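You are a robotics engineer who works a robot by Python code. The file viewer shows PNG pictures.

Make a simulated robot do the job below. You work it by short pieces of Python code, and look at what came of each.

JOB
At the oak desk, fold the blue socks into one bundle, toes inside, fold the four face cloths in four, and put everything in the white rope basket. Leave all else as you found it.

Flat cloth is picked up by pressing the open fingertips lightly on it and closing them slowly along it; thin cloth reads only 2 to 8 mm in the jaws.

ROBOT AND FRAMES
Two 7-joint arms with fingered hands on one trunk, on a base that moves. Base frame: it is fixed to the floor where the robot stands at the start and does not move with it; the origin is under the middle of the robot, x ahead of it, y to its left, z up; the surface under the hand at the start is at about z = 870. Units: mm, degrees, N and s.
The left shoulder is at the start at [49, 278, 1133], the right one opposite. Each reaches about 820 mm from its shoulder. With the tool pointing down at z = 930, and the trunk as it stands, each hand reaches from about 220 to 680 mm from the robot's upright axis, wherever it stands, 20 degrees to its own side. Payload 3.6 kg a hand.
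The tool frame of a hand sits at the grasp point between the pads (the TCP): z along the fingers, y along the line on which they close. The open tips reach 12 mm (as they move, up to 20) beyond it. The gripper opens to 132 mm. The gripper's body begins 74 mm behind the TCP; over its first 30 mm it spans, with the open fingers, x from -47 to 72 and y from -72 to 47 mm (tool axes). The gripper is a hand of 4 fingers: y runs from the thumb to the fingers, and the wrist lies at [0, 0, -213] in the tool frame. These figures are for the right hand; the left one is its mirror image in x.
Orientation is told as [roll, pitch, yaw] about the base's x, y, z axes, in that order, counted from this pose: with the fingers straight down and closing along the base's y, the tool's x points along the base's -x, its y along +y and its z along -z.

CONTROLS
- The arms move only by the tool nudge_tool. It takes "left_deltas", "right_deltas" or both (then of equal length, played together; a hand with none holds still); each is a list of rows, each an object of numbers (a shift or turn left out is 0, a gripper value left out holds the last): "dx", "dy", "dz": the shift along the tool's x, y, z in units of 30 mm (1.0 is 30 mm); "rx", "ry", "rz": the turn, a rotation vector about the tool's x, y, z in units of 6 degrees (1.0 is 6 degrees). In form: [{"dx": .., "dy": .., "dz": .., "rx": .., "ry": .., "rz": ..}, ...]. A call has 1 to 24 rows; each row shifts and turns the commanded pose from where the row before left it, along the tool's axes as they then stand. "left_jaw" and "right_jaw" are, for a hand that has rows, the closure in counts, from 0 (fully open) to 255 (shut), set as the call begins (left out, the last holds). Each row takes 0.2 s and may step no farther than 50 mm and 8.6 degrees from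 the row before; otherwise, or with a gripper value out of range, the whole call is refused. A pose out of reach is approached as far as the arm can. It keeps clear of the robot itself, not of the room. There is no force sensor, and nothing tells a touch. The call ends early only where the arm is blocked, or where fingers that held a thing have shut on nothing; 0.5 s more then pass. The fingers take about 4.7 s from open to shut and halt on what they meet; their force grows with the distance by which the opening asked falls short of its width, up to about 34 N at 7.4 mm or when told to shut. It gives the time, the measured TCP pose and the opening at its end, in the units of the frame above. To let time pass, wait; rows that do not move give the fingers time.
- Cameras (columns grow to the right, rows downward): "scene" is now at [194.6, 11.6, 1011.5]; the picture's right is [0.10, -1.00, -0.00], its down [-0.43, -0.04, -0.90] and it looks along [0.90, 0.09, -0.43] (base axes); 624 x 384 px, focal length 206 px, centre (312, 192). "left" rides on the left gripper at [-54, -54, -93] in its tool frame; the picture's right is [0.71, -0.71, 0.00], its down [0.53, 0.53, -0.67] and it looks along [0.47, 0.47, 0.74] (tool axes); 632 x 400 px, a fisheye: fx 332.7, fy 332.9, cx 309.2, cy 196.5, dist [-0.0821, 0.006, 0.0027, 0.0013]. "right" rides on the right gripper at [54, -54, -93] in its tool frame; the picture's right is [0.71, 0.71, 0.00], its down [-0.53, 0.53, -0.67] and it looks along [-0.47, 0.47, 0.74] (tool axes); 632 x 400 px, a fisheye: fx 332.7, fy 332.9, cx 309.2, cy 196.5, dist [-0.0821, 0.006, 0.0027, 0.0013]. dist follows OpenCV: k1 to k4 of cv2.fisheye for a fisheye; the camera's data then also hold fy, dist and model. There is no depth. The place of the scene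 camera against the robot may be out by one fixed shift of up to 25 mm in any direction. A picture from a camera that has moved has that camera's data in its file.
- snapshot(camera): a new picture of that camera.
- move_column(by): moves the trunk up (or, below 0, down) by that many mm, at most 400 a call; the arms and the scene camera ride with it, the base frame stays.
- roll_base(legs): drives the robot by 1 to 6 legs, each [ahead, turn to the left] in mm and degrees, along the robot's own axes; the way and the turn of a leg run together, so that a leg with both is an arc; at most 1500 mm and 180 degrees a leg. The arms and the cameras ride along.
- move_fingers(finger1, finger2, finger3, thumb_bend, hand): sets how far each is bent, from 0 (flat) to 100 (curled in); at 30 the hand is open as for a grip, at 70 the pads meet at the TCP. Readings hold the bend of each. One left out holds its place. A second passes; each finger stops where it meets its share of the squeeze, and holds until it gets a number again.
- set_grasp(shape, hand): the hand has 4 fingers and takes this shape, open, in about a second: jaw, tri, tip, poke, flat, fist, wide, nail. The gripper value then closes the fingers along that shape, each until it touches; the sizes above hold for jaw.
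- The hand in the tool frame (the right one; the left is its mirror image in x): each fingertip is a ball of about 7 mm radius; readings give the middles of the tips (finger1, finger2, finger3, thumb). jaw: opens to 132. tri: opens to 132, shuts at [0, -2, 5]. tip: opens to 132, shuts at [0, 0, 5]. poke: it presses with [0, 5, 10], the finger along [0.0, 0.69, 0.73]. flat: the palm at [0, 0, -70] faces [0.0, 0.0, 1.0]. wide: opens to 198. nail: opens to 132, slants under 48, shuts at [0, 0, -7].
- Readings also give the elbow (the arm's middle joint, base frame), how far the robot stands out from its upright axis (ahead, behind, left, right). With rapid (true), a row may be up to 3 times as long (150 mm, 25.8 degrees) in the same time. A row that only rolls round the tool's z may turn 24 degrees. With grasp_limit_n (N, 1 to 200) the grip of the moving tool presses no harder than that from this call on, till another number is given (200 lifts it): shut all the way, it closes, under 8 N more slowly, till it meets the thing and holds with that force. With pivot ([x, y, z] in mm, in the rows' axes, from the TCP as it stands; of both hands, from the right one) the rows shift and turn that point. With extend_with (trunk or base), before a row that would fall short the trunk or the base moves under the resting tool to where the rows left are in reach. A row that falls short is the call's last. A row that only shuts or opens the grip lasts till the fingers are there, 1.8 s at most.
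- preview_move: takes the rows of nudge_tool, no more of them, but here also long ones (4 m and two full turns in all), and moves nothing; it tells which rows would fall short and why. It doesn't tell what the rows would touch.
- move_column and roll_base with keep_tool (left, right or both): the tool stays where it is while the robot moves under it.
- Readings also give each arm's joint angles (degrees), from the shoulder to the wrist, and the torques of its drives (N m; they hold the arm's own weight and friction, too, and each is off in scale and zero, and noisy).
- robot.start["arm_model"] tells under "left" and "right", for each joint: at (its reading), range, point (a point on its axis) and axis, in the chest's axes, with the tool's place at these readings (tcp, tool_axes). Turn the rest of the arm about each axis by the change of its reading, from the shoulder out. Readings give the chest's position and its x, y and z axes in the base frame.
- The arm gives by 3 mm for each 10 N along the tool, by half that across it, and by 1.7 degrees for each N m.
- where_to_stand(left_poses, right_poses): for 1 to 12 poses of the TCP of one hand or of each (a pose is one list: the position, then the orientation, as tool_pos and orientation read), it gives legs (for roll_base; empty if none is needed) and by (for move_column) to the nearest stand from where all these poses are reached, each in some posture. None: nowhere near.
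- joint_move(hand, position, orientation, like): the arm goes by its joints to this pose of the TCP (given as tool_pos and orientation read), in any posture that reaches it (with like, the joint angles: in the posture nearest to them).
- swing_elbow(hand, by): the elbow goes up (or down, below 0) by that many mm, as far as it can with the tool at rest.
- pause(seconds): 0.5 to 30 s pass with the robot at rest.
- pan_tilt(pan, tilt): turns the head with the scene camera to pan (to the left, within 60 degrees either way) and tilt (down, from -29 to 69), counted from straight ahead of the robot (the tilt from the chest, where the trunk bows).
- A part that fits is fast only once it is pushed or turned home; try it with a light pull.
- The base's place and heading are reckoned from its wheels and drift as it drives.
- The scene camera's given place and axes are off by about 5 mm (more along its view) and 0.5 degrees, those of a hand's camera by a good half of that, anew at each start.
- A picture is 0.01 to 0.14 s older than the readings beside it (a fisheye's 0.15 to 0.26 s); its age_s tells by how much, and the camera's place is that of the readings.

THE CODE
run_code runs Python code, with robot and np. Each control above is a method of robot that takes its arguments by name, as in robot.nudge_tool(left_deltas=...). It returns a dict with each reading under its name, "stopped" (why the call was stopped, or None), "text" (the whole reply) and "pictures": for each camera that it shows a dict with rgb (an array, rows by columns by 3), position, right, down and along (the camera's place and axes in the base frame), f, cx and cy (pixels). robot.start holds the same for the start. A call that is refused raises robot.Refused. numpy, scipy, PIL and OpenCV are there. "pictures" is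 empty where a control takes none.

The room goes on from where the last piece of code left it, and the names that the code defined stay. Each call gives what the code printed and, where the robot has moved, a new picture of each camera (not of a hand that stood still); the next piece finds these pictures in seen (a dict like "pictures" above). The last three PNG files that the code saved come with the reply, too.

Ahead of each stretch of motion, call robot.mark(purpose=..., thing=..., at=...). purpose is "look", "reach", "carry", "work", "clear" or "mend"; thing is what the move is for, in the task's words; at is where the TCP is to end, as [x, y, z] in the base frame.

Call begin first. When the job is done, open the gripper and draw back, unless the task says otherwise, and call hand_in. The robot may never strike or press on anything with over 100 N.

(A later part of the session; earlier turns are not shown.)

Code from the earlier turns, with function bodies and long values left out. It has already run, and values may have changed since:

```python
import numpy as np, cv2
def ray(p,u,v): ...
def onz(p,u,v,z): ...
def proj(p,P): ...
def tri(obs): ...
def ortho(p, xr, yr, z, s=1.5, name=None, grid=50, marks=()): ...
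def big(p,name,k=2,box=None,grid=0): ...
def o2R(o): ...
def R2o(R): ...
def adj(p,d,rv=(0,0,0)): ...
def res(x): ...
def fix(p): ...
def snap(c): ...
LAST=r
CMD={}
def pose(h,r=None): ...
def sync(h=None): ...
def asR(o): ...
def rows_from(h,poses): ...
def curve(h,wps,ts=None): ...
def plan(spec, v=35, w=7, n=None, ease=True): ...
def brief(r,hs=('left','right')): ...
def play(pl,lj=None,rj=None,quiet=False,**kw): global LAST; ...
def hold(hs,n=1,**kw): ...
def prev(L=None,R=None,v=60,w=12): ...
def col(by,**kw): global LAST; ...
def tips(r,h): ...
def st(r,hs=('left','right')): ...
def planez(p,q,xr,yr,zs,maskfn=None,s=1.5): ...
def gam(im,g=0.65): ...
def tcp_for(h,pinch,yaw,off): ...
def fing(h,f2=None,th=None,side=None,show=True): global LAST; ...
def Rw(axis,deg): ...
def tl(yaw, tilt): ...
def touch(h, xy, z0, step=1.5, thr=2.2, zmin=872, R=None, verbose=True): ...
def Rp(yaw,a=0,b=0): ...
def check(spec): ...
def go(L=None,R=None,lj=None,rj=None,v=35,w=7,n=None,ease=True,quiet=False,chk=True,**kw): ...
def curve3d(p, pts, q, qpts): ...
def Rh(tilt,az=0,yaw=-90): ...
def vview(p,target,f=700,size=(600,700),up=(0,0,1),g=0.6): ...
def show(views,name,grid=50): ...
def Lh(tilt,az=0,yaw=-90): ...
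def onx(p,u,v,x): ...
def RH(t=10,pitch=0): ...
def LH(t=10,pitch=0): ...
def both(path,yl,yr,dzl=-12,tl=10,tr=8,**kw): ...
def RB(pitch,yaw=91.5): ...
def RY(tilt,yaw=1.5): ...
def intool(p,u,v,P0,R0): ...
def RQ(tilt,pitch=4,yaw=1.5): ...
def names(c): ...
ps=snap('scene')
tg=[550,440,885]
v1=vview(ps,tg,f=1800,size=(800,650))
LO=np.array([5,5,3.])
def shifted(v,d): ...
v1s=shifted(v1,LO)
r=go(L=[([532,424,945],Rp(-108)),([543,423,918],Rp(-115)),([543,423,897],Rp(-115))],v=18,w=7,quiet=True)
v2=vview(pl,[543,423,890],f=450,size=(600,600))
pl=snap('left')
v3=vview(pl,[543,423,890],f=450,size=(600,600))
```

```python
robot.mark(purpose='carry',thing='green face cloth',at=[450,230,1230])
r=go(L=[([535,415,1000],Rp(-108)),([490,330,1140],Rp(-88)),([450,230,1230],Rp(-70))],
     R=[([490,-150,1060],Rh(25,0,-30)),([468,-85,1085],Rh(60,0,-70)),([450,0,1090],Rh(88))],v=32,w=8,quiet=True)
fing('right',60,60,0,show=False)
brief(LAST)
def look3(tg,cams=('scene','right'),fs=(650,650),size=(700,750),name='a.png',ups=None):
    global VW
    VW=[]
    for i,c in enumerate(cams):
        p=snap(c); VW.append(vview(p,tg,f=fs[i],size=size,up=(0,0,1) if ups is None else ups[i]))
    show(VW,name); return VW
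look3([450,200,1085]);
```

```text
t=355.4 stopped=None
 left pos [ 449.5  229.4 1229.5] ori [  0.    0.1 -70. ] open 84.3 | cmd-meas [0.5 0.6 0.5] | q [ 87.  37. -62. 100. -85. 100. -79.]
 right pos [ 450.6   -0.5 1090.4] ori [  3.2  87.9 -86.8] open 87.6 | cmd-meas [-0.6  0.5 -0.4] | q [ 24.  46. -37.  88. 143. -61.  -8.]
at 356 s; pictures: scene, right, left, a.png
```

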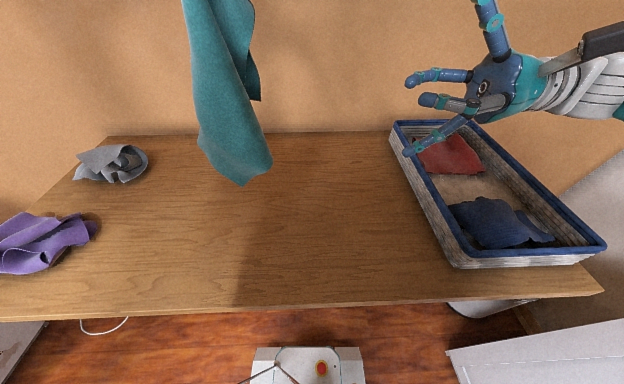

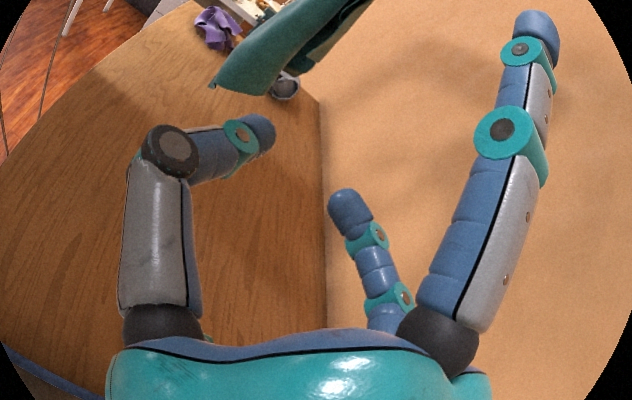

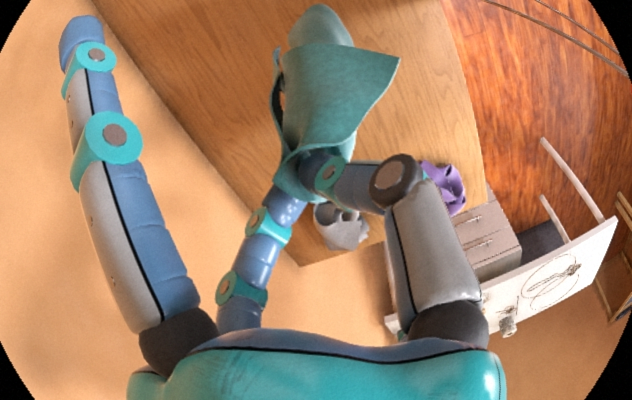

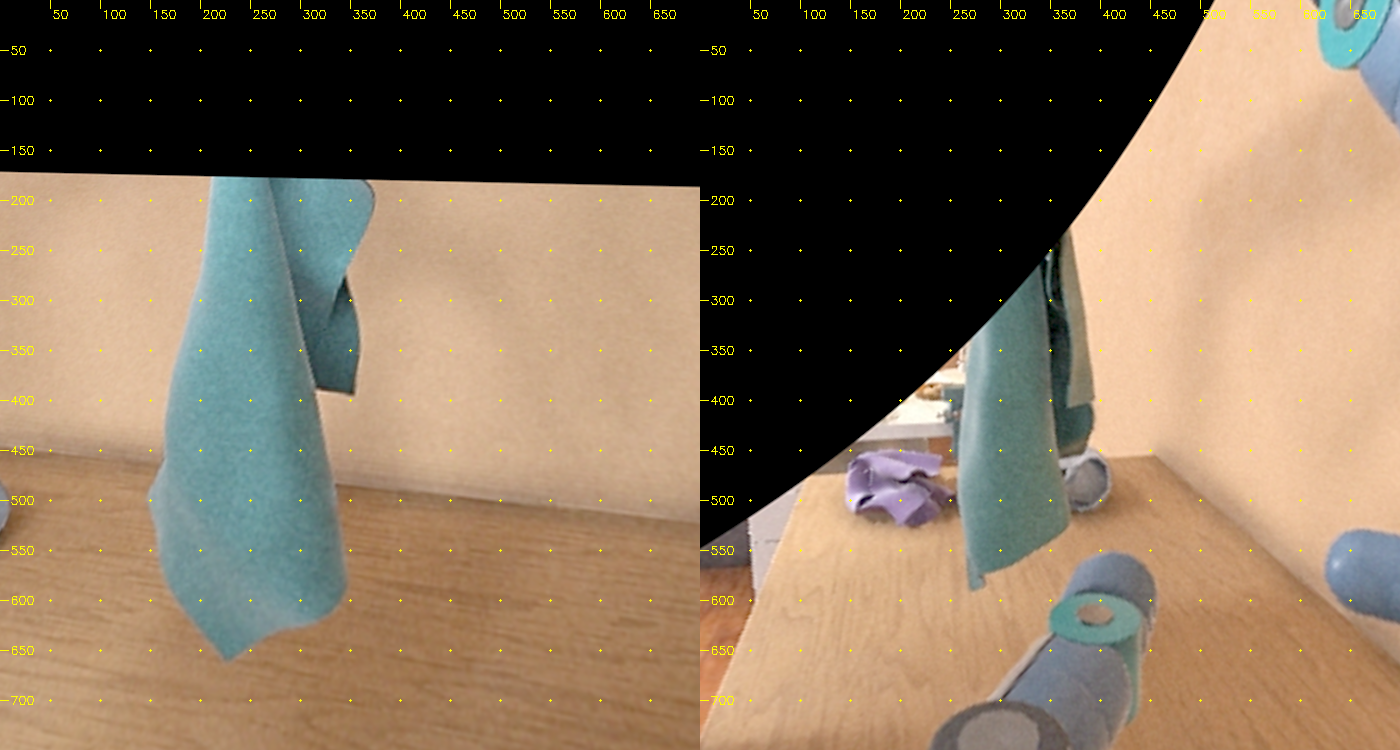

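```python
a,b=VW
print('low',tri([(a,228,660),(b,272,590)]))
for q in [(393,403),(368,403)]: print('B',tri([(a,354,395),(b,*q)]))
look3([460,205,1090],cams=('scene','right','left'),fs=(1300,1300,700),size=(550,700),ups=[(0,0,1),(0,0,1),(1,0,0)]);
```

```text
low (array([412. , 254.1, 945.1]), [3.5, 3.5])
B (array([ 470.9,  203.1, 1067.9]), [2.0, 2.0])
B (array([ 458.7,  200.1, 1071.2]), [0.1, 0.1])
at 357 s; pictures: a.png
```

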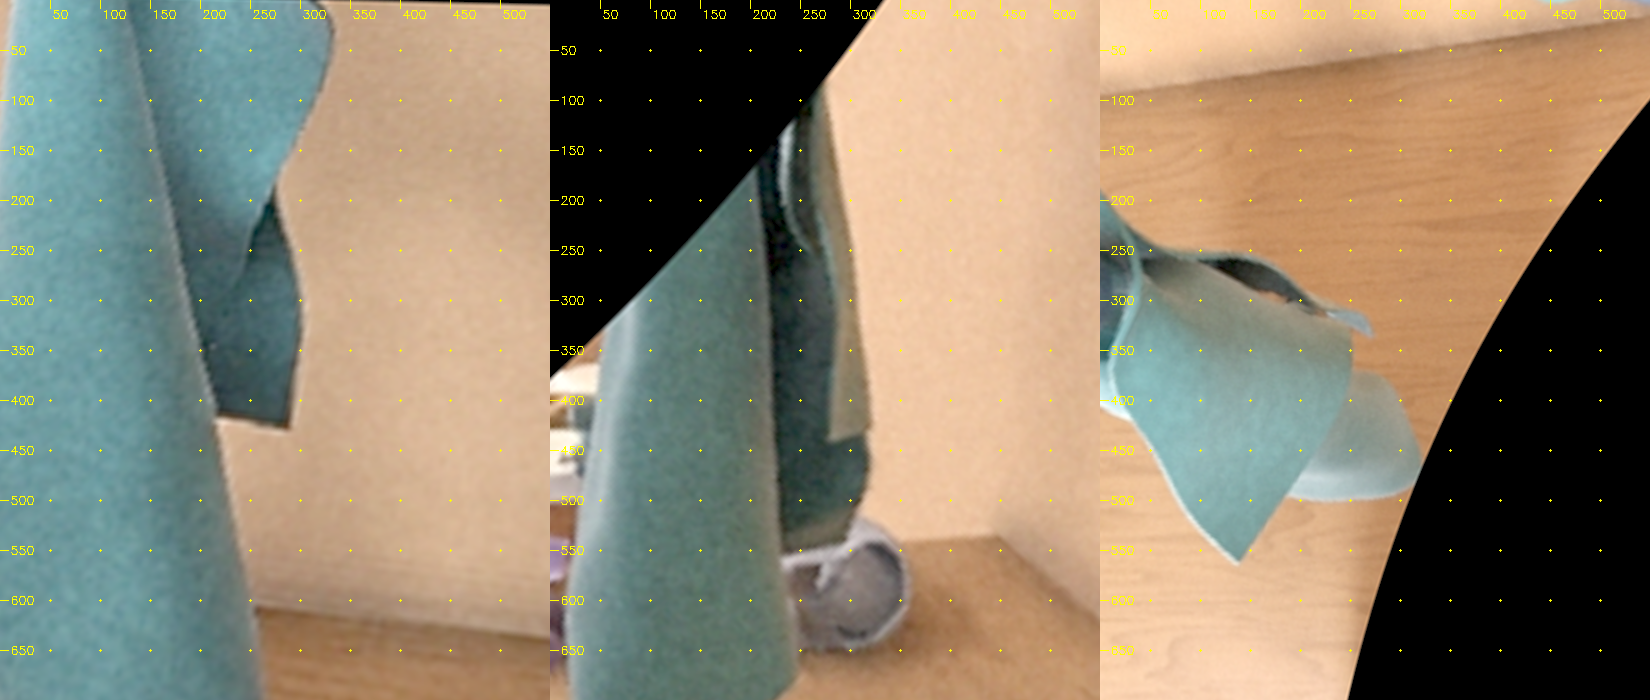

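```python
robot.mark(purpose='reach',thing='green face cloth',at=[469,209,1087])
r=go(R=[([452,110,1092],Rh(83,-10)),([460,172,1091],Rh(80,-15)),([469,209,1087],Rh(80,-15))],v=28,w=7,quiet=True)
brief(r,['right']); print(tips(r,'right'))
look3([465,212,1087],cams=('scene','right'),fs=(1500,600),size=(700,600));
```

```text
t=359.0 stopped=None
 right pos [ 470.   208.4 1087. ] ori [   2.1   80.1 -103.1] open 87.6 | cmd-meas [-1.   0.6  0. ] | q [ 46.  34. -69.  98. 117.  -6.  26.]
[[ 470.5  213.9 1185.9]
 [ 493.4  207.1 1085.9]
 [ 463.2  182.   994. ]
 [ 448.9  218.8 1086.2]]
at 360 s; pictures: scene, right, a.png
```

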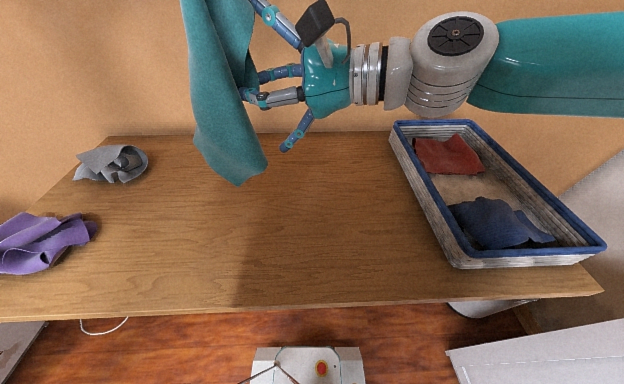

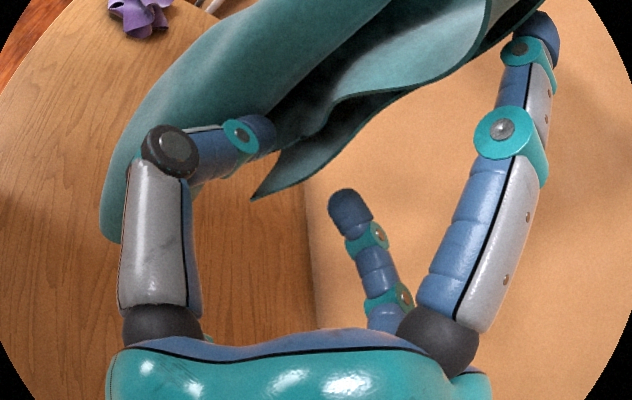

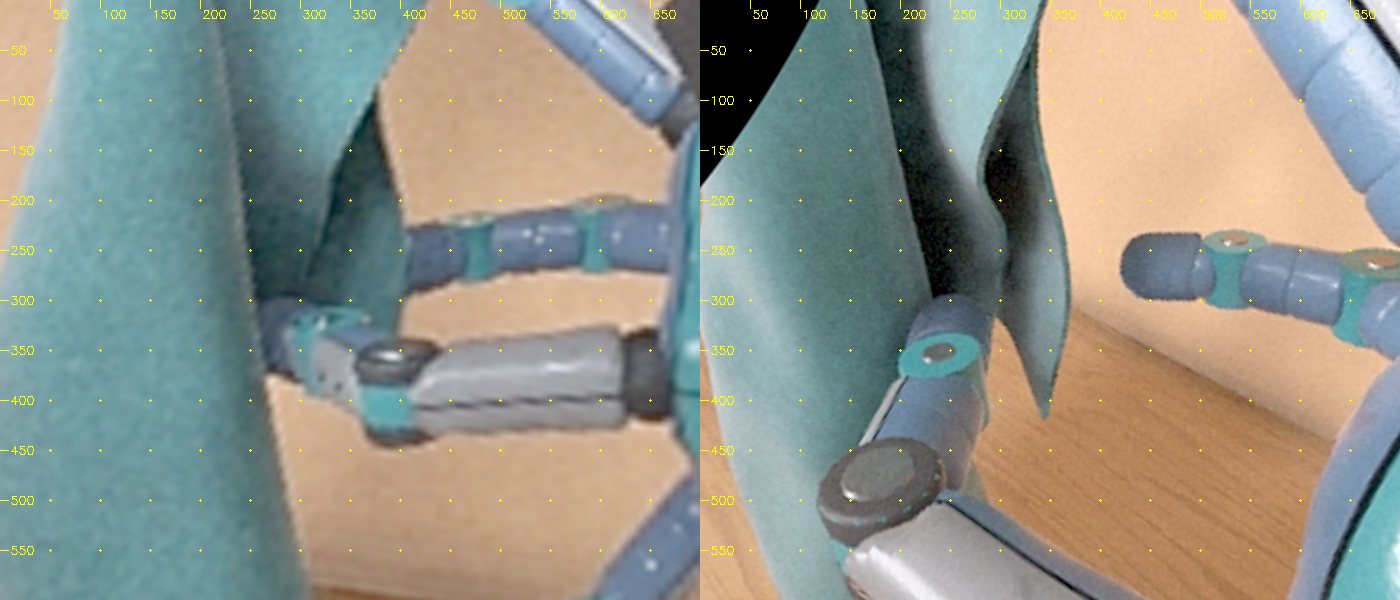

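```python
fing('right',76,76,0)
look3([465,212,1087],cams=('scene','right'),fs=(1500,600),size=(700,600));
```

```text
t 362.2 right open 84.8 bend [0.0, 69.0, 5.0, 68.0] tips [[98.4, -0.3, -11.6], [0.3, 9.2, 4.3], [-96.3, -0.2, -10.9], [0.0, -3.6, 2.6]] pos [470.0, 208.5, 1087.3] None
at 363 s; pictures: scene, a.png
```

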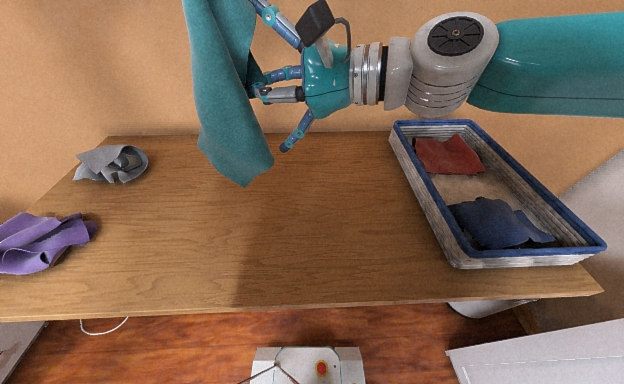

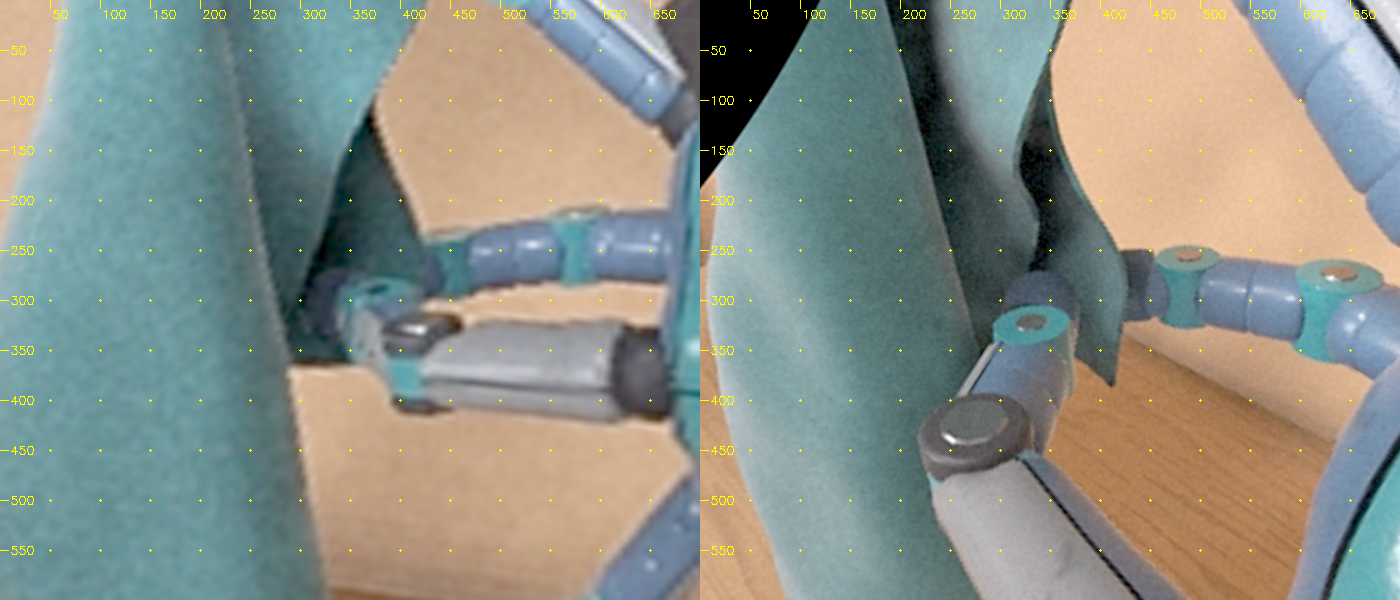

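```python
def skel(h,p,Rm):
    m=np.array([1 if h=='right' else -1,1,1])
    segs=[((36,0,-74),(98,0,-11),11),((-36,0,-74),(-98,0,-11),11),((0,-36,-70),(0,-38,-25),12),((0,-38,-25),(0,-7,5),10),((0,36,-74),(0,39,-27),11),((0,39,-27),(0,7,5),9),((0,0,-115),(0,0,-213),50),((30,-30,-125),(56,-56,-105),28)]
    pts=[];rs=[]
    for a_,b_,r_ in segs:
        for s_ in np.linspace(0,1,9):
            pts.append(np.array(p)+Rm@(m*((1-s_)*np.array(a_)+s_*np.array(b_)))); rs.append(r_)
    return np.array(pts),np.array(rs)
def clear(L=None,R=None):
    spec={}
    if L is not None: spec['left']=L
    if R is not None: spec['right']=R
    pl_=plan(spec,12,3,None,False); n_=len(next(iter(pl_.values()))); out=[]
    for i in range(n_):
        ps_={h:(pl_[h][i] if h in pl_ else CMD[h]) for h in ('left','right')}
        A,ra=skel('left',*ps_['left']); B,rb=skel('right',*ps_['right'])
        d=(np.linalg.norm(A[:,None]-B[None],axis=2)-ra[:,None]-rb[None]).min()
        out.append((d,np.linalg.norm(ps_['left'][0]-ps_['right'][0]),min((A[:,2]-ra).min(),(B[:,2]-rb).min())))
    out=np.array(out); print('min gap %.0f  max TCP distance %.0f  lowest z %.0f'%(out[:,0].min(),out[:,1].max(),out[:,2].min())); return out
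Lw=[([432,245,1232],Lh(10,0,-78)),([420,255,1240],Lh(20,0,-85))]
Rw_=[([470,165,1128],Rh(68,-10)),([470,125,1198],Rh(48,-3))]
o=clear(Lw,Rw_); print(o[::3].round())
```

```text
min gap 20  max TCP distance 145  lowest z 990
[[  26.  142.  990.]
 [  37.  137. 1017.]
 [  24.  137. 1048.]
 [  20.  141. 1083.]
 [  22.  145. 1122.]]
at 363 s; pictures: none, as the robot has not moved
```

```python
robot.mark(purpose='work',thing='green face cloth',at=[440,100,1255])
r=go(L=Lw,R=Rw_,v=25,w=7,quiet=True)
fing('left',58,58,0,show=False)
Lw=[([422,300,1245],Lh(35)),([432,335,1180],Lh(60)),([440,310,1105],Lh(75))]
Rw_=[([462,112,1222],Rh(35)),([450,104,1245],Rh(20)),([440,100,1255],Rh(10))]
clear(Lw,Rw_)
robot.mark(purpose='reach',thing='green face cloth',at=[440,310,1105])
r=go(L=Lw,R=Rw_,v=30,w=7,quiet=True)
brief(r)
look3([440,140,1070],cams=('scene','left','right'),fs=(650,750,450),size=(560,750),ups=[(0,0,1),(0,0,1),(1,0,0)]);
```

```text
min gap 23  max TCP distance 258  lowest z 1002
t=370.4 stopped=None
 left pos [ 439.7  309.7 1104.2] ori [  0.5 -74.9 -90.8] open 88.3 | cmd-meas [0.3 0.3 0.8] | q [  20.   48.  -27.  100.  -58.   61. -166.]
 right pos [ 439.9  100.3 1253.9] ori [  0.    9.9 -90.2] open 84.8 | cmd-meas [ 0.1 -0.3  1.1] | q [ 123.   43. -106.  102.  129.  -58.   67.]
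at 372 s; pictures: scene, right, left, a.png
```

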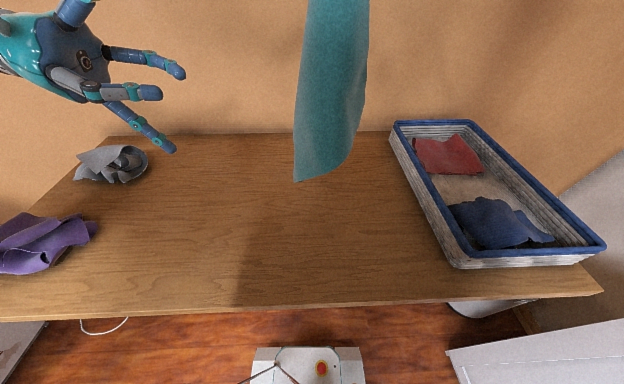

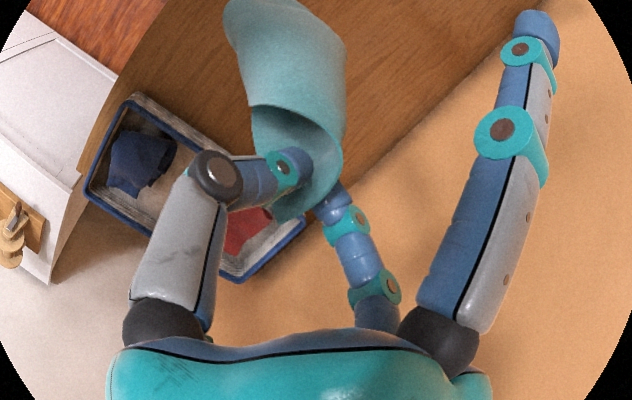

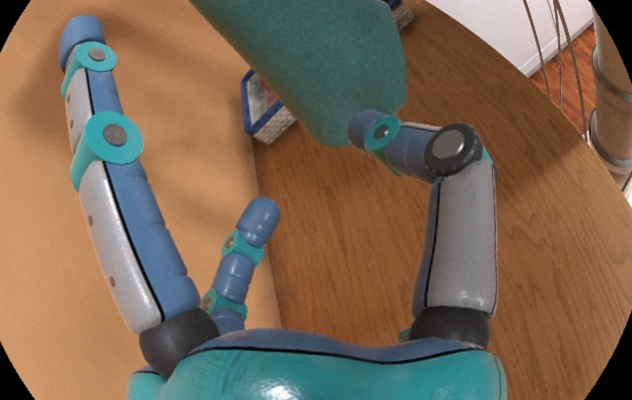

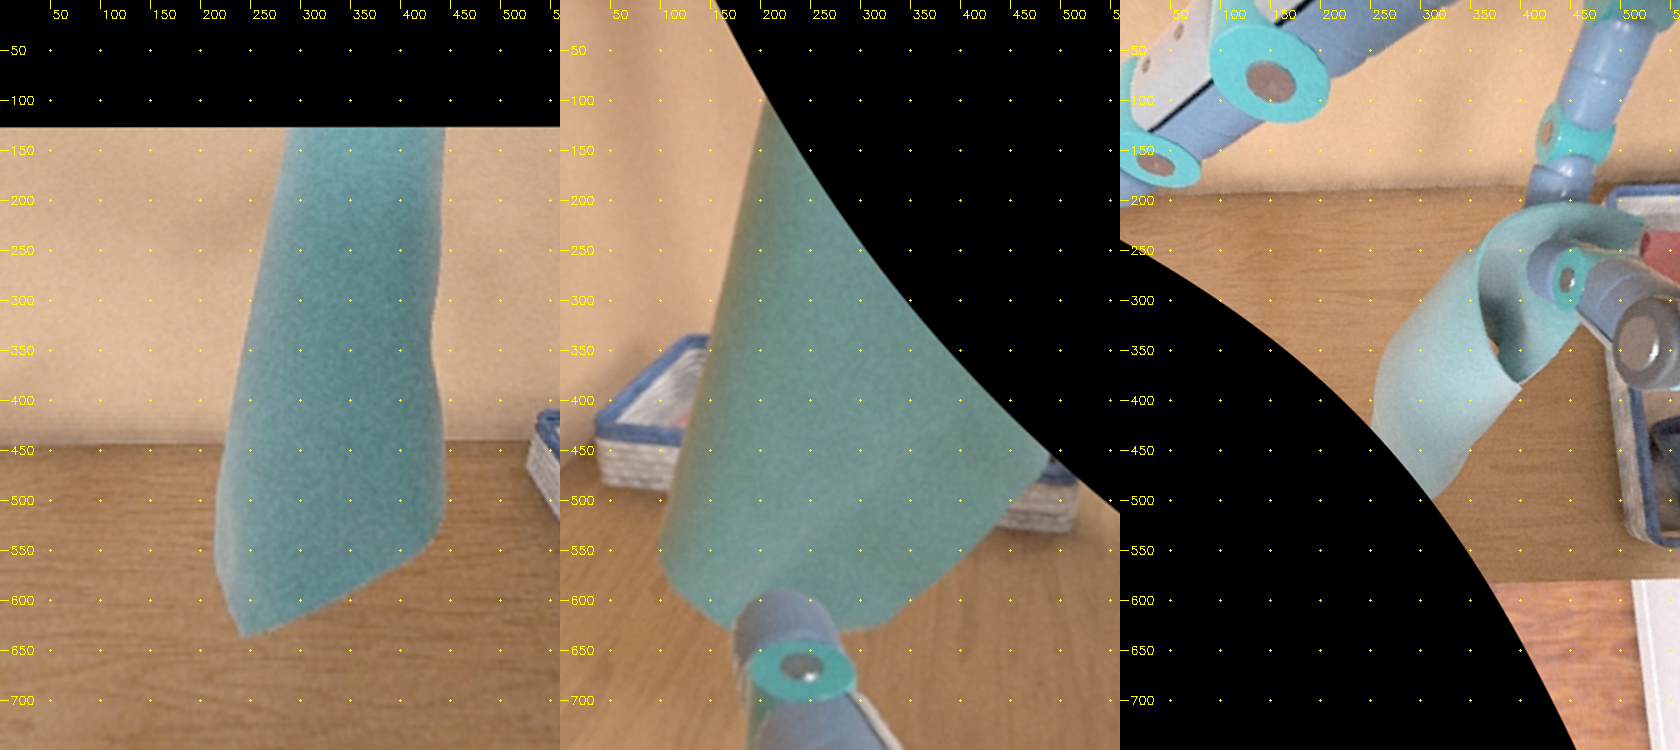

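```python
pr=snap('right')
v=vview(pr,[440,95,1150],f=900,size=(1100,900),up=(1,0,0),g=0.7)
show([v],'a.png'); print(pr['position'])
for h in ('left','right'): print(h,[j['range'] for j in robot.start['arm_model'][h]['joints']] if 'joints' in robot.start['arm_model'][h] else robot.start['arm_model'][h])
```

```text
[ 386.3  137.8 1353.7]
left {'at': [78.83, 64.26, -49.51, 124.75, -75.95, 103.78, -10.66], 'range': [[-66.0, 170.0], [-23.0, 147.0], [-147.0, 147.0], [2.0, 144.0], [-164.0, 164.0], [-115.0, 115.0], [-172.0, 172.0]], 'point': [[18.9, 214.6, 1.5], [38.6, 277.8, 17.0], [101.2, 346.9, 25.5], [266.7, 489.2, 55.6], [309.6, 408.0, 85.6], [343.1, 220.8, 132.3], [345.4, 221.2, 77.4]], 'axis': [[0.0003, -0.9553, -0.2955], [0.1929, -0.2899, 0.9374], [-0.6681, -0.7385, -0.0909], [0.3199, -0.1748, -0.9312], [-0.1712, 0.956, -0.2383], [0.9816, 0.1862, 0.0417], [-0.041, -0.0075, 0.9991]], 'slides': [False, False, False, False, False, False, False], 'tcp': [351.9, 222.4, -80.4], 'tool_axes': [[-0.9992, -0.0013, -0.041], [-0.0016, 1.0, 0.0074], [0.041, 0.0075, -0.9991]]}
right {'at': [97.92, 37.8, -64.44, 111.06, 104.75, -96.46, 5.61], 'range': [[-66.0, 170.0], [-23.0, 147.0], [-147.0, 147.0], [2.0, 144.0], [-164.0, 164.0], [-115.0, 115.0], [-172.0, 172.0]], 'point': [[18.9, -214.6, 1.5], [38.8, -275.9, 23.3], [125.6, -303.8, 44.7], [335.4, -341.3, 100.3], [354.6, -248.3, 118.4], [335.9, -54.5, 139.0], [337.8, -54.7, 84.0]], 'axis': [[-0.0003, -0.9553, 0.2955], [0.1386, -0.2927, -0.9461], [0.9269, -0.2982, 0.2281], [-0.2756, -0.1279, 0.9527], [-0.0952, 0.9899, 0.1054], [0.9952, 0.0922, 0.033], [0.0335, -0.0041, -0.9994]], 'slides': [False, False, False, False, False, False, False], 'tcp': [343.1, -55.3, -73.8], 'tool_axes': [[-0.9994, 0.0056, -0.0336], [0.0058, 1.0, -0.0039],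 [0.0335, -0.0041, -0.9994]]}
at 373 s; pictures: a.png
```

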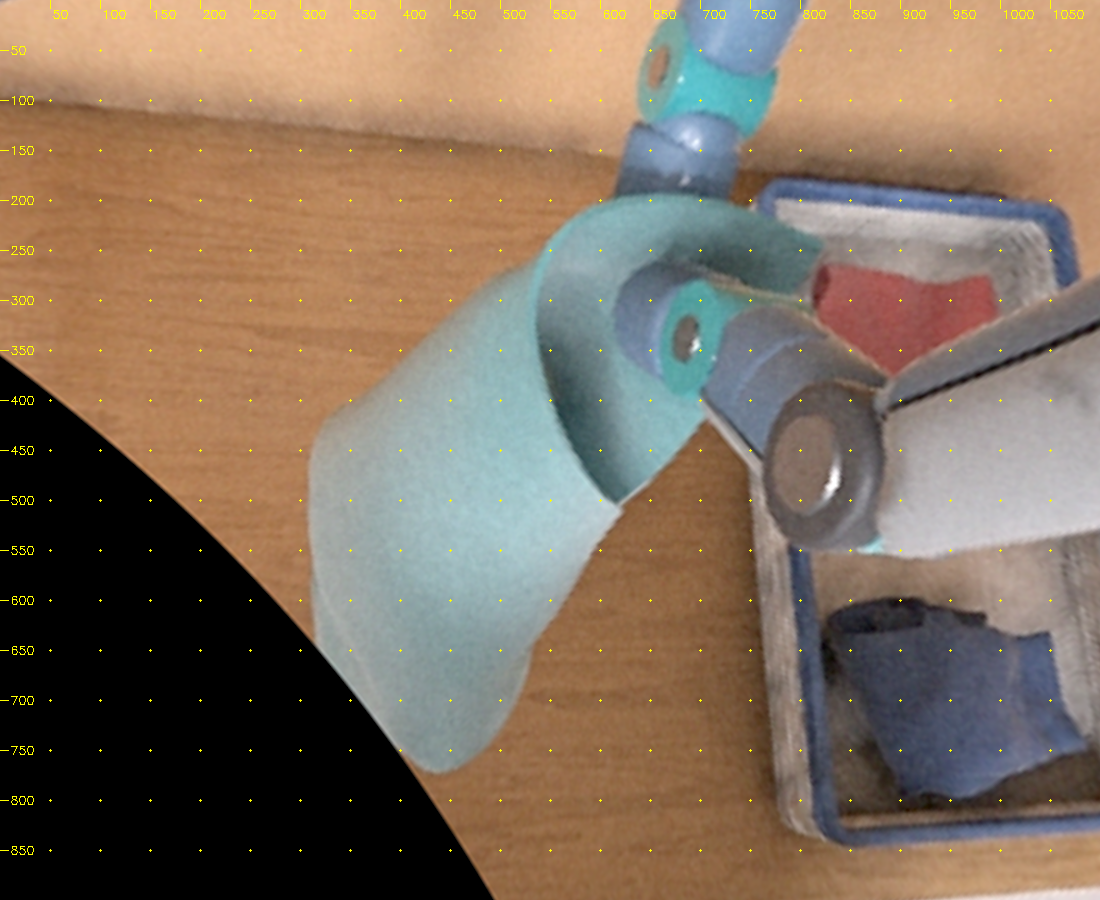

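```python
robot.mark(purpose='work',thing='green face cloth',at=[420,110,1262])
Lw=[([440,300,1100],Lh(75,3)),([438,285,1090],Lh(75,6))]
Rw_=[([430,105,1260],Rh(6,0,-35)),([420,110,1262],Rh(3,0,22))]
clear(Lw,Rw_)
r=go(L=Lw,R=Rw_,v=25,w=8,quiet=True)
r=robot.pause(seconds=0.6); brief(r)
look3([440,130,1050],cams=('scene','left','right'),fs=(750,850,650),size=(560,750),ups=[(0,0,1),(0,0,1),(1,0,0)]);
```

```text
min gap 106  max TCP distance 258  lowest z 987
t=377.9 stopped=None
 left pos [ 437.2  284.8 1089.1] ori [  0.  -74.7 -84. ] open 88.3 | cmd-meas [0.8 0.2 0.9] | q [  18.   46.  -30.  105.  -65.   51. -161.]
 right pos [ 419.9  110.2 1261. ] ori [ 2.8 -1.4 21.8] open 84.8 | cmd-meas [ 0.1 -0.2  1. ] | q [114.  40. -89. 102. 117. -75. -32.]
at 378 s; pictures: scene, right, left, a.png
```

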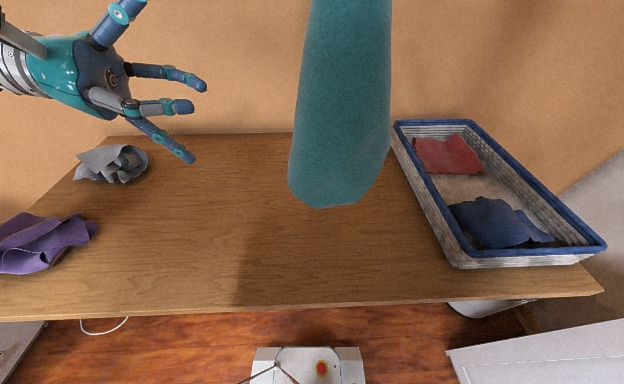

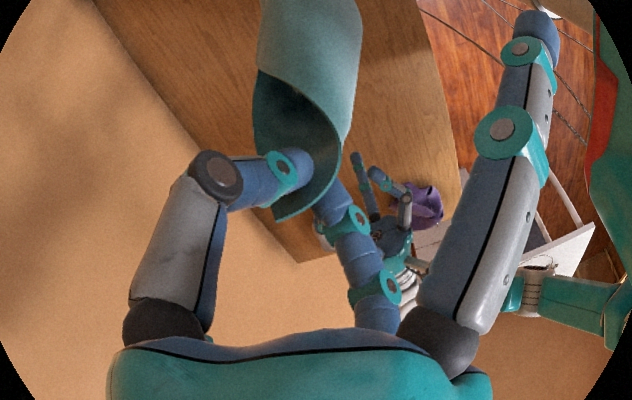

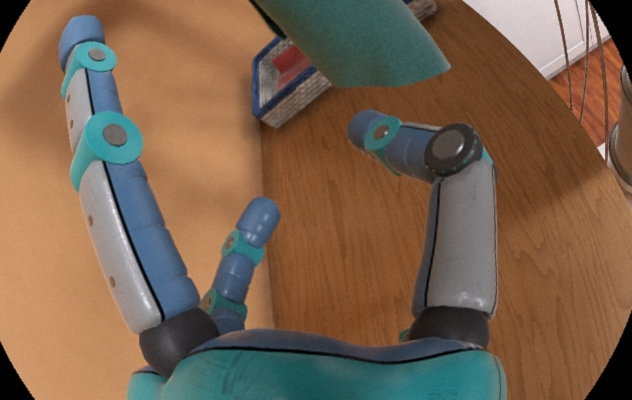

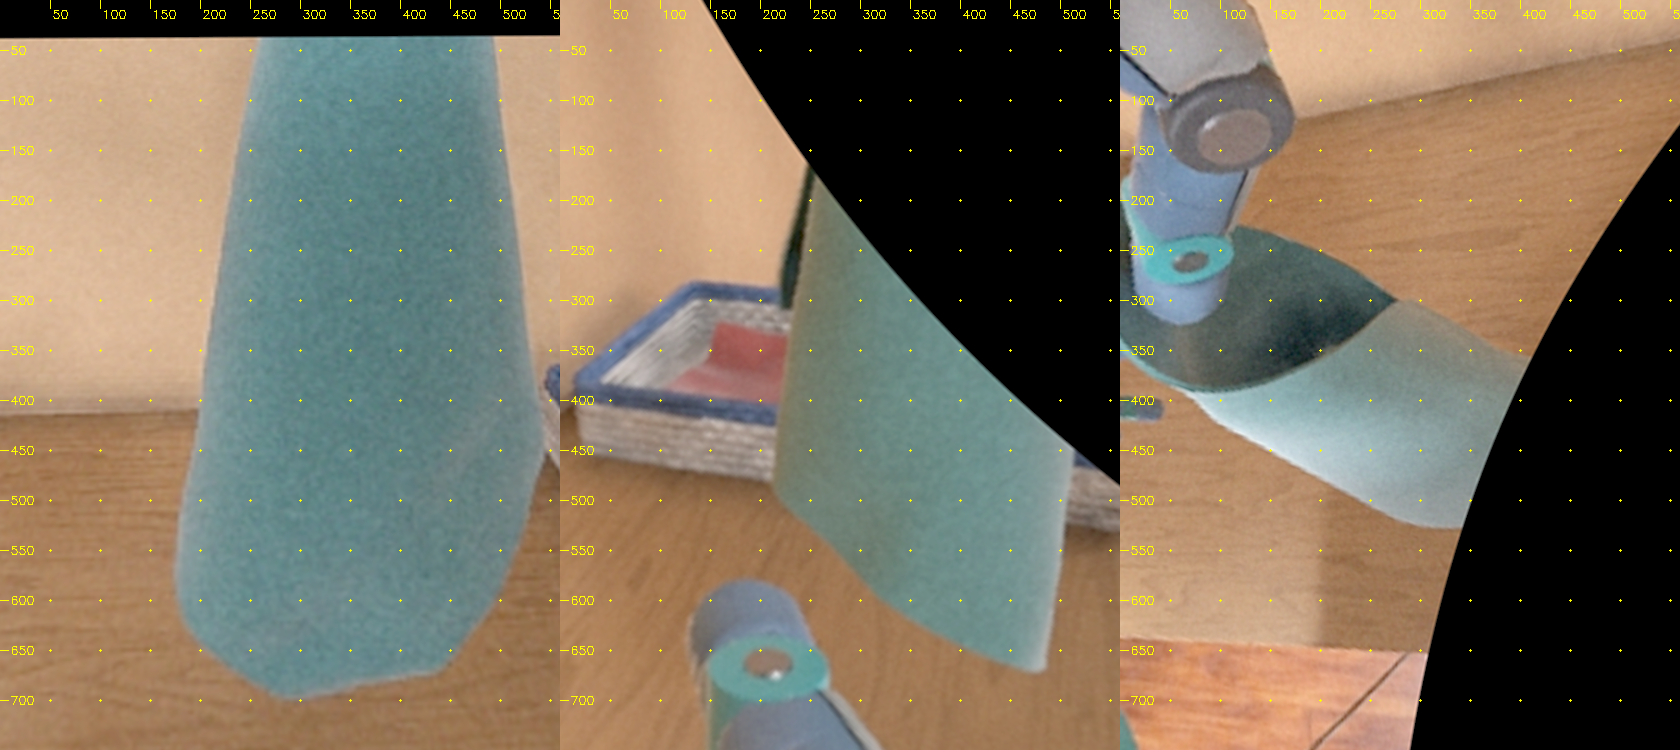

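```python
robot.mark(purpose='work',thing='green face cloth',at=[430,120,1262])
Lw=[([436,262,1088],Lh(75,6))]
Rw_=[([430,120,1262],Rh(0,0,57))]
clear(Lw,Rw_)
r=go(L=Lw,R=Rw_,v=20,w=6,quiet=True)
r=robot.pause(seconds=0.6); brief(r)
look3([445,135,1060],cams=('scene','left'),fs=(750,1100),size=(750,750));
```

```text
min gap 87  max TCP distance 244  lowest z 985
t=380.6 stopped=None
 left pos [ 435.6  261.9 1086.7] ori [  0.1 -74.7 -84.1] open 88.3 | cmd-meas [0.4 0.1 1.3] | q [  19.   44.  -32.  105.  -68.   48. -159.]
 right pos [ 429.9  120.1 1261.4] ori [-0.2  0.  56.8] open 84.8 | cmd-meas [ 0.1 -0.1  0.6] | q [111.  36. -84.  96. 114. -82. -66.]
at 381 s; pictures: scene, right, left, a.png
```

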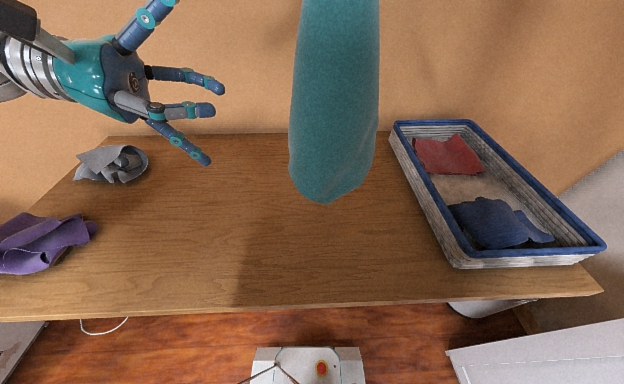

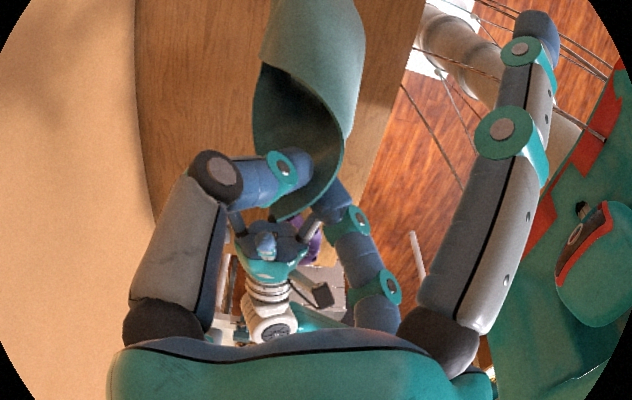

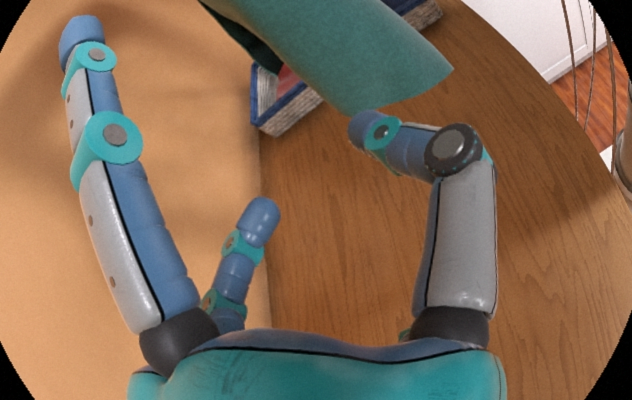

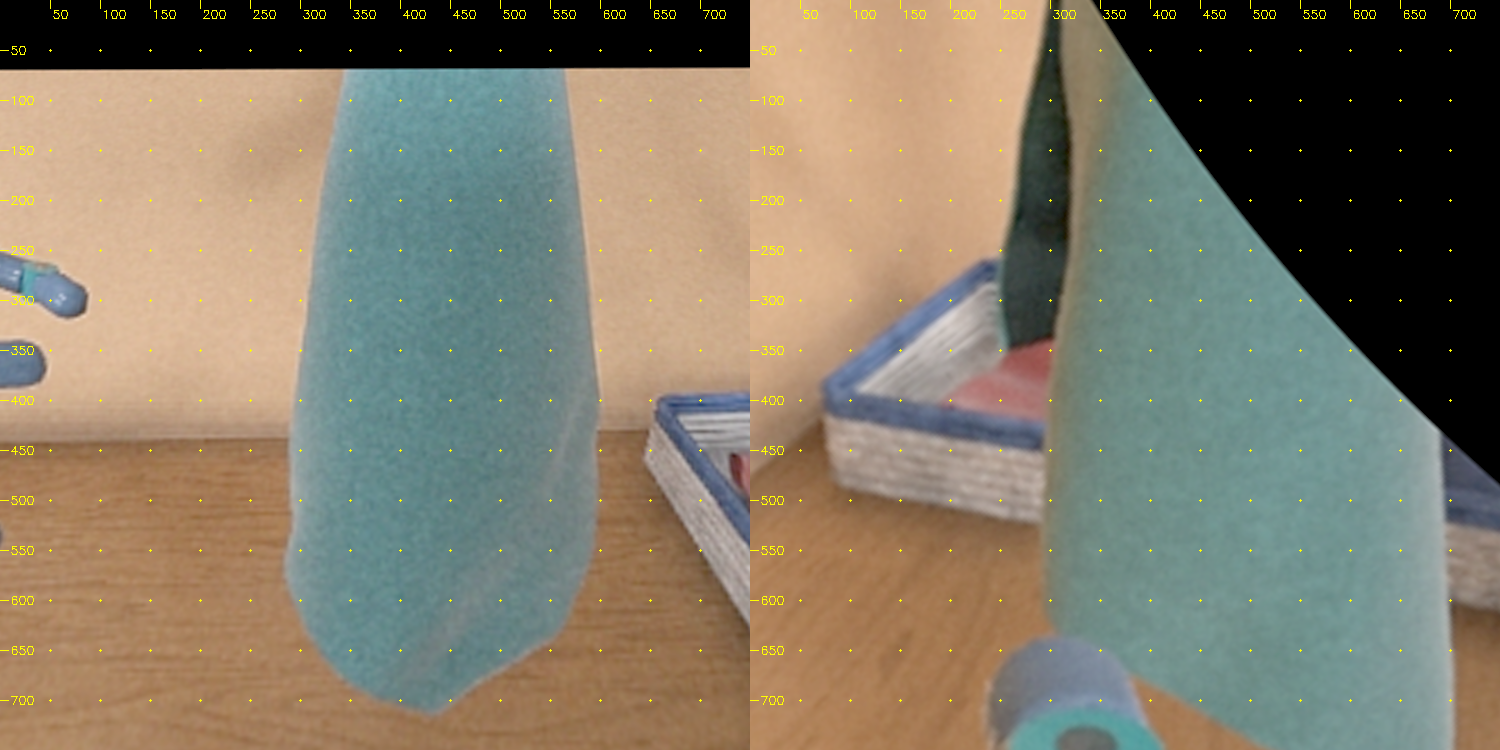

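```python
vA=VW[1]; print(vA['position'], ray(vA,256,349))
robot.mark(purpose='reach',thing='green face cloth',at=[478,205,1080])
Lw=[([478,205,1080],Lh(78,-3))]
clear(Lw,None)
r=go(L=Lw,v=22,w=6,quiet=True); brief(r,['left'])
look3([465,135,1065],cams=('scene','left'),fs=(750,1000),size=(750,750));
```

```text
[ 375.3  330.3 1162.6] [ 0.4 -0.8 -0.4]
min gap 72  max TCP distance 220  lowest z 975
t=382.2 stopped=None
 left pos [ 477.3  204.  1079. ] ori [  0.1 -77.8 -93.4] open 88.3 | cmd-meas [0.7 1.  1. ] | q [  31.   31.  -35.   85.  -63.   59. -169.]
at 382 s; pictures: scene, left, a.png
```

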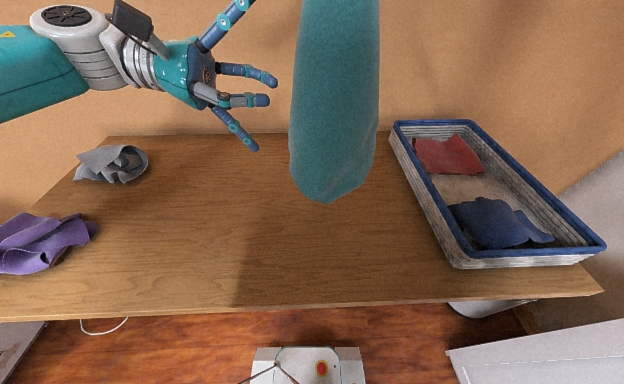

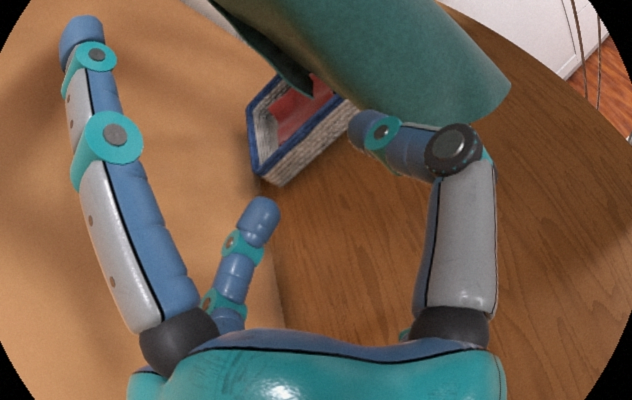

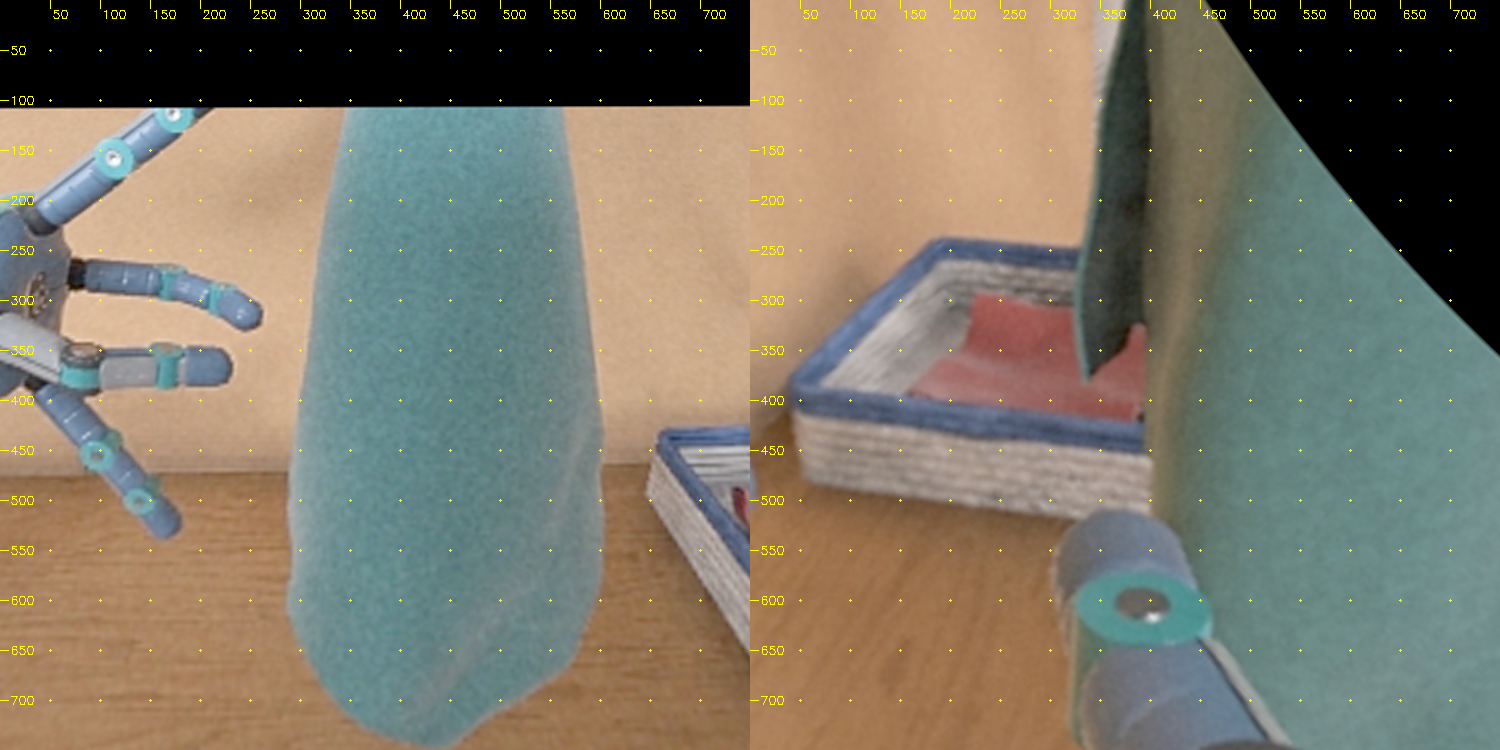

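```python
vB=VW[1]; print(vB['position'])
print(tri([(vA,256,349),(vB,338,381)]))
print(tri([(vA,250,290),(vB,327,290)]))
try:
    print(curve3d(vA,[(256,349),(250,290),(262,215),(273,120),(298,15)],vB,[(338,381),(327,290),(340,215),(352,120),(375,15)]))
except Exception as e: print(e)
def ony(p,u,v,y):
    d=ray(p,u,v); o=np.array(p['position']); return o+d*(y-o[1])/d[1]
for y in (120,100,80): print(y,ony(vA,305,338,y),ony(vB,375,335,y),ony(vB,395,340,y))
```

```text
[ 428.9  285.2 1150.7]
(array([ 471.9,  135.5, 1062.6]), [0.5, 0.5])
(array([ 476.2,  127.5, 1074.5]), [2.3, 2.3])
  (256, 349) (array([ 471.9,  135.5, 1062.6]), [0.5, 0.5])
  (250, 290) (array([ 472.6,  136. , 1075.8]), [0.0, 0.0])
  (262, 215) (array([ 473.6,  126.4, 1089.3]), [0.0, 0.0])
  (273, 120) (array([ 470.9,  124.7, 1109.3]), [0.1, 0.1])
  (298, 15) (array([ 469.8,  113.8, 1125.4]), [3.2, 3.2])
[[ 471.9  135.5 1062.6]
 [ 472.6  136.  1075.8]
 [ 473.6  126.4 1089.3]
 [ 470.9  124.7 1109.3]
 [ 469.8  113.8 1125.4]]
120 [ 467.3  120.  1058.7] [ 468.6  120.  1065.1] [ 464.7  120.  1064.5]
100 [ 476.1  100.  1048.8] [ 473.4  100.  1054.8] [ 469.   100.  1054.1]
80 [ 484.8   80.  1039. ] [ 478.2   80.  1044.4] [ 473.4   80.  1043.7]
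at 382 s; pictures: none, as the robot has not moved
```

```python
Lw=[([474,165,1079],Lh(84,-22)),([468,140,1078],Lh(86,-28)),([466,121,1078],Lh(86,-28))]
clear(Lw,None); check({'left':Lw})
robot.mark(purpose='reach',thing='green face cloth',at=[466,121,1078])
fing('left',59,69,0)
r=go(L=Lw,v=18,w=6,quiet=True); brief(r,['left']); print(tips(r,'left'))
look3([467,120,1077],cams=('scene','left'),fs=(750,600),size=(750,650));
```

```text
min gap 66  max TCP distance 206  lowest z 970
Traceback (most recent call last):
  File "code134", line 2, in <module>
    clear(Lw,None); check({'left':Lw})
                    ~~~~~^^^^^^^^^^^^^
  File "code66", line 8, in check
    if 'fall short' in r['text']: raise RuntimeError(r['text'])
                                  ^^^^^^^^^^^^^^^^^^^^^^^^^^^^^
RuntimeError: left hand would fall short: row 1, 2, 3 (row 1: joint 7 at its end (1 is at the shoulder); short by 13.0 mm and 7.0 degrees; another posture of the arm reaches the last pose; with extend_with the robot looks for a place from which the rows are in reach)
left fingertips at the last pose, as now bent (base frame): [[467.0, 124.0, 1176.0], [487.0, 103.0, 1077.0], [474.0, 137.0, 979.0], [438.0, 129.0, 1077.0]]
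at 382 s; pictures: scene
```

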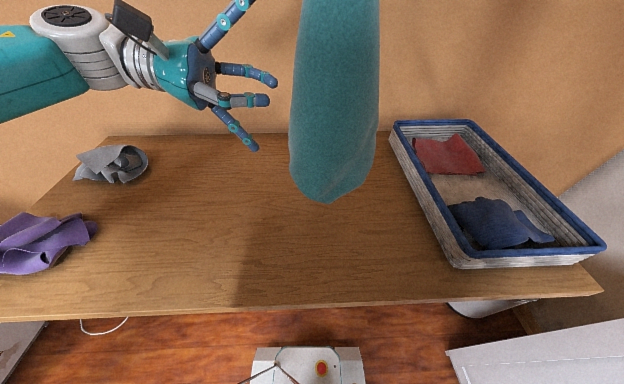

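```python
robot.mark(purpose='reach',thing='green face cloth',at=[465,134,1078])
fing('left',59,69,0)
Lw=[([468,182,1078],Lh(82,0))]; Rw_=[([430,120,1262],Rh(0,0,82))]
clear(Lw,Rw_)
r=go(L=Lw,R=Rw_,v=15,w=5,quiet=True); r=robot.pause(seconds=0.5); brief(r); print(tips(r,'left'))
look3([465,140,1070],cams=('scene','left'),fs=(750,900),size=(750,650));
```

```text
t 383.0 left open 85.0 bend [0.0, 59.0, 0.0, 69.0] tips [[-97.6, -0.6, -11.0], [-0.2, 24.7, 5.0], [98.7, -0.1, -12.0], [0.0, -9.3, 5.3]] pos [477.3, 204.3, 1078.8] None
min gap 74  max TCP distance 205  lowest z 971
t=385.5 stopped=None
 left pos [ 467.4  181.8 1077.2] ori [ -1.1 -81.7 -89. ] open 85.0 | cmd-meas [0.6 0.2 0.8] | q [  27.   28.  -35.   88.  -64.   54. -169.]
 right pos [ 430.4  120.2 1261. ] ori [ 0.  -0.1 82. ] open 84.8 | cmd-meas [-0.4 -0.2  1. ] | q [109.  36. -82.  96. 112. -84. -91.]
[[ 467.1  178.6 1175.4]
 [ 492.1  176.8 1076.6]
 [ 467.1  207.9  981.3]
 [ 459.3  176.2 1076.5]]
at 385 s; pictures: scene, right, left, a.png
```

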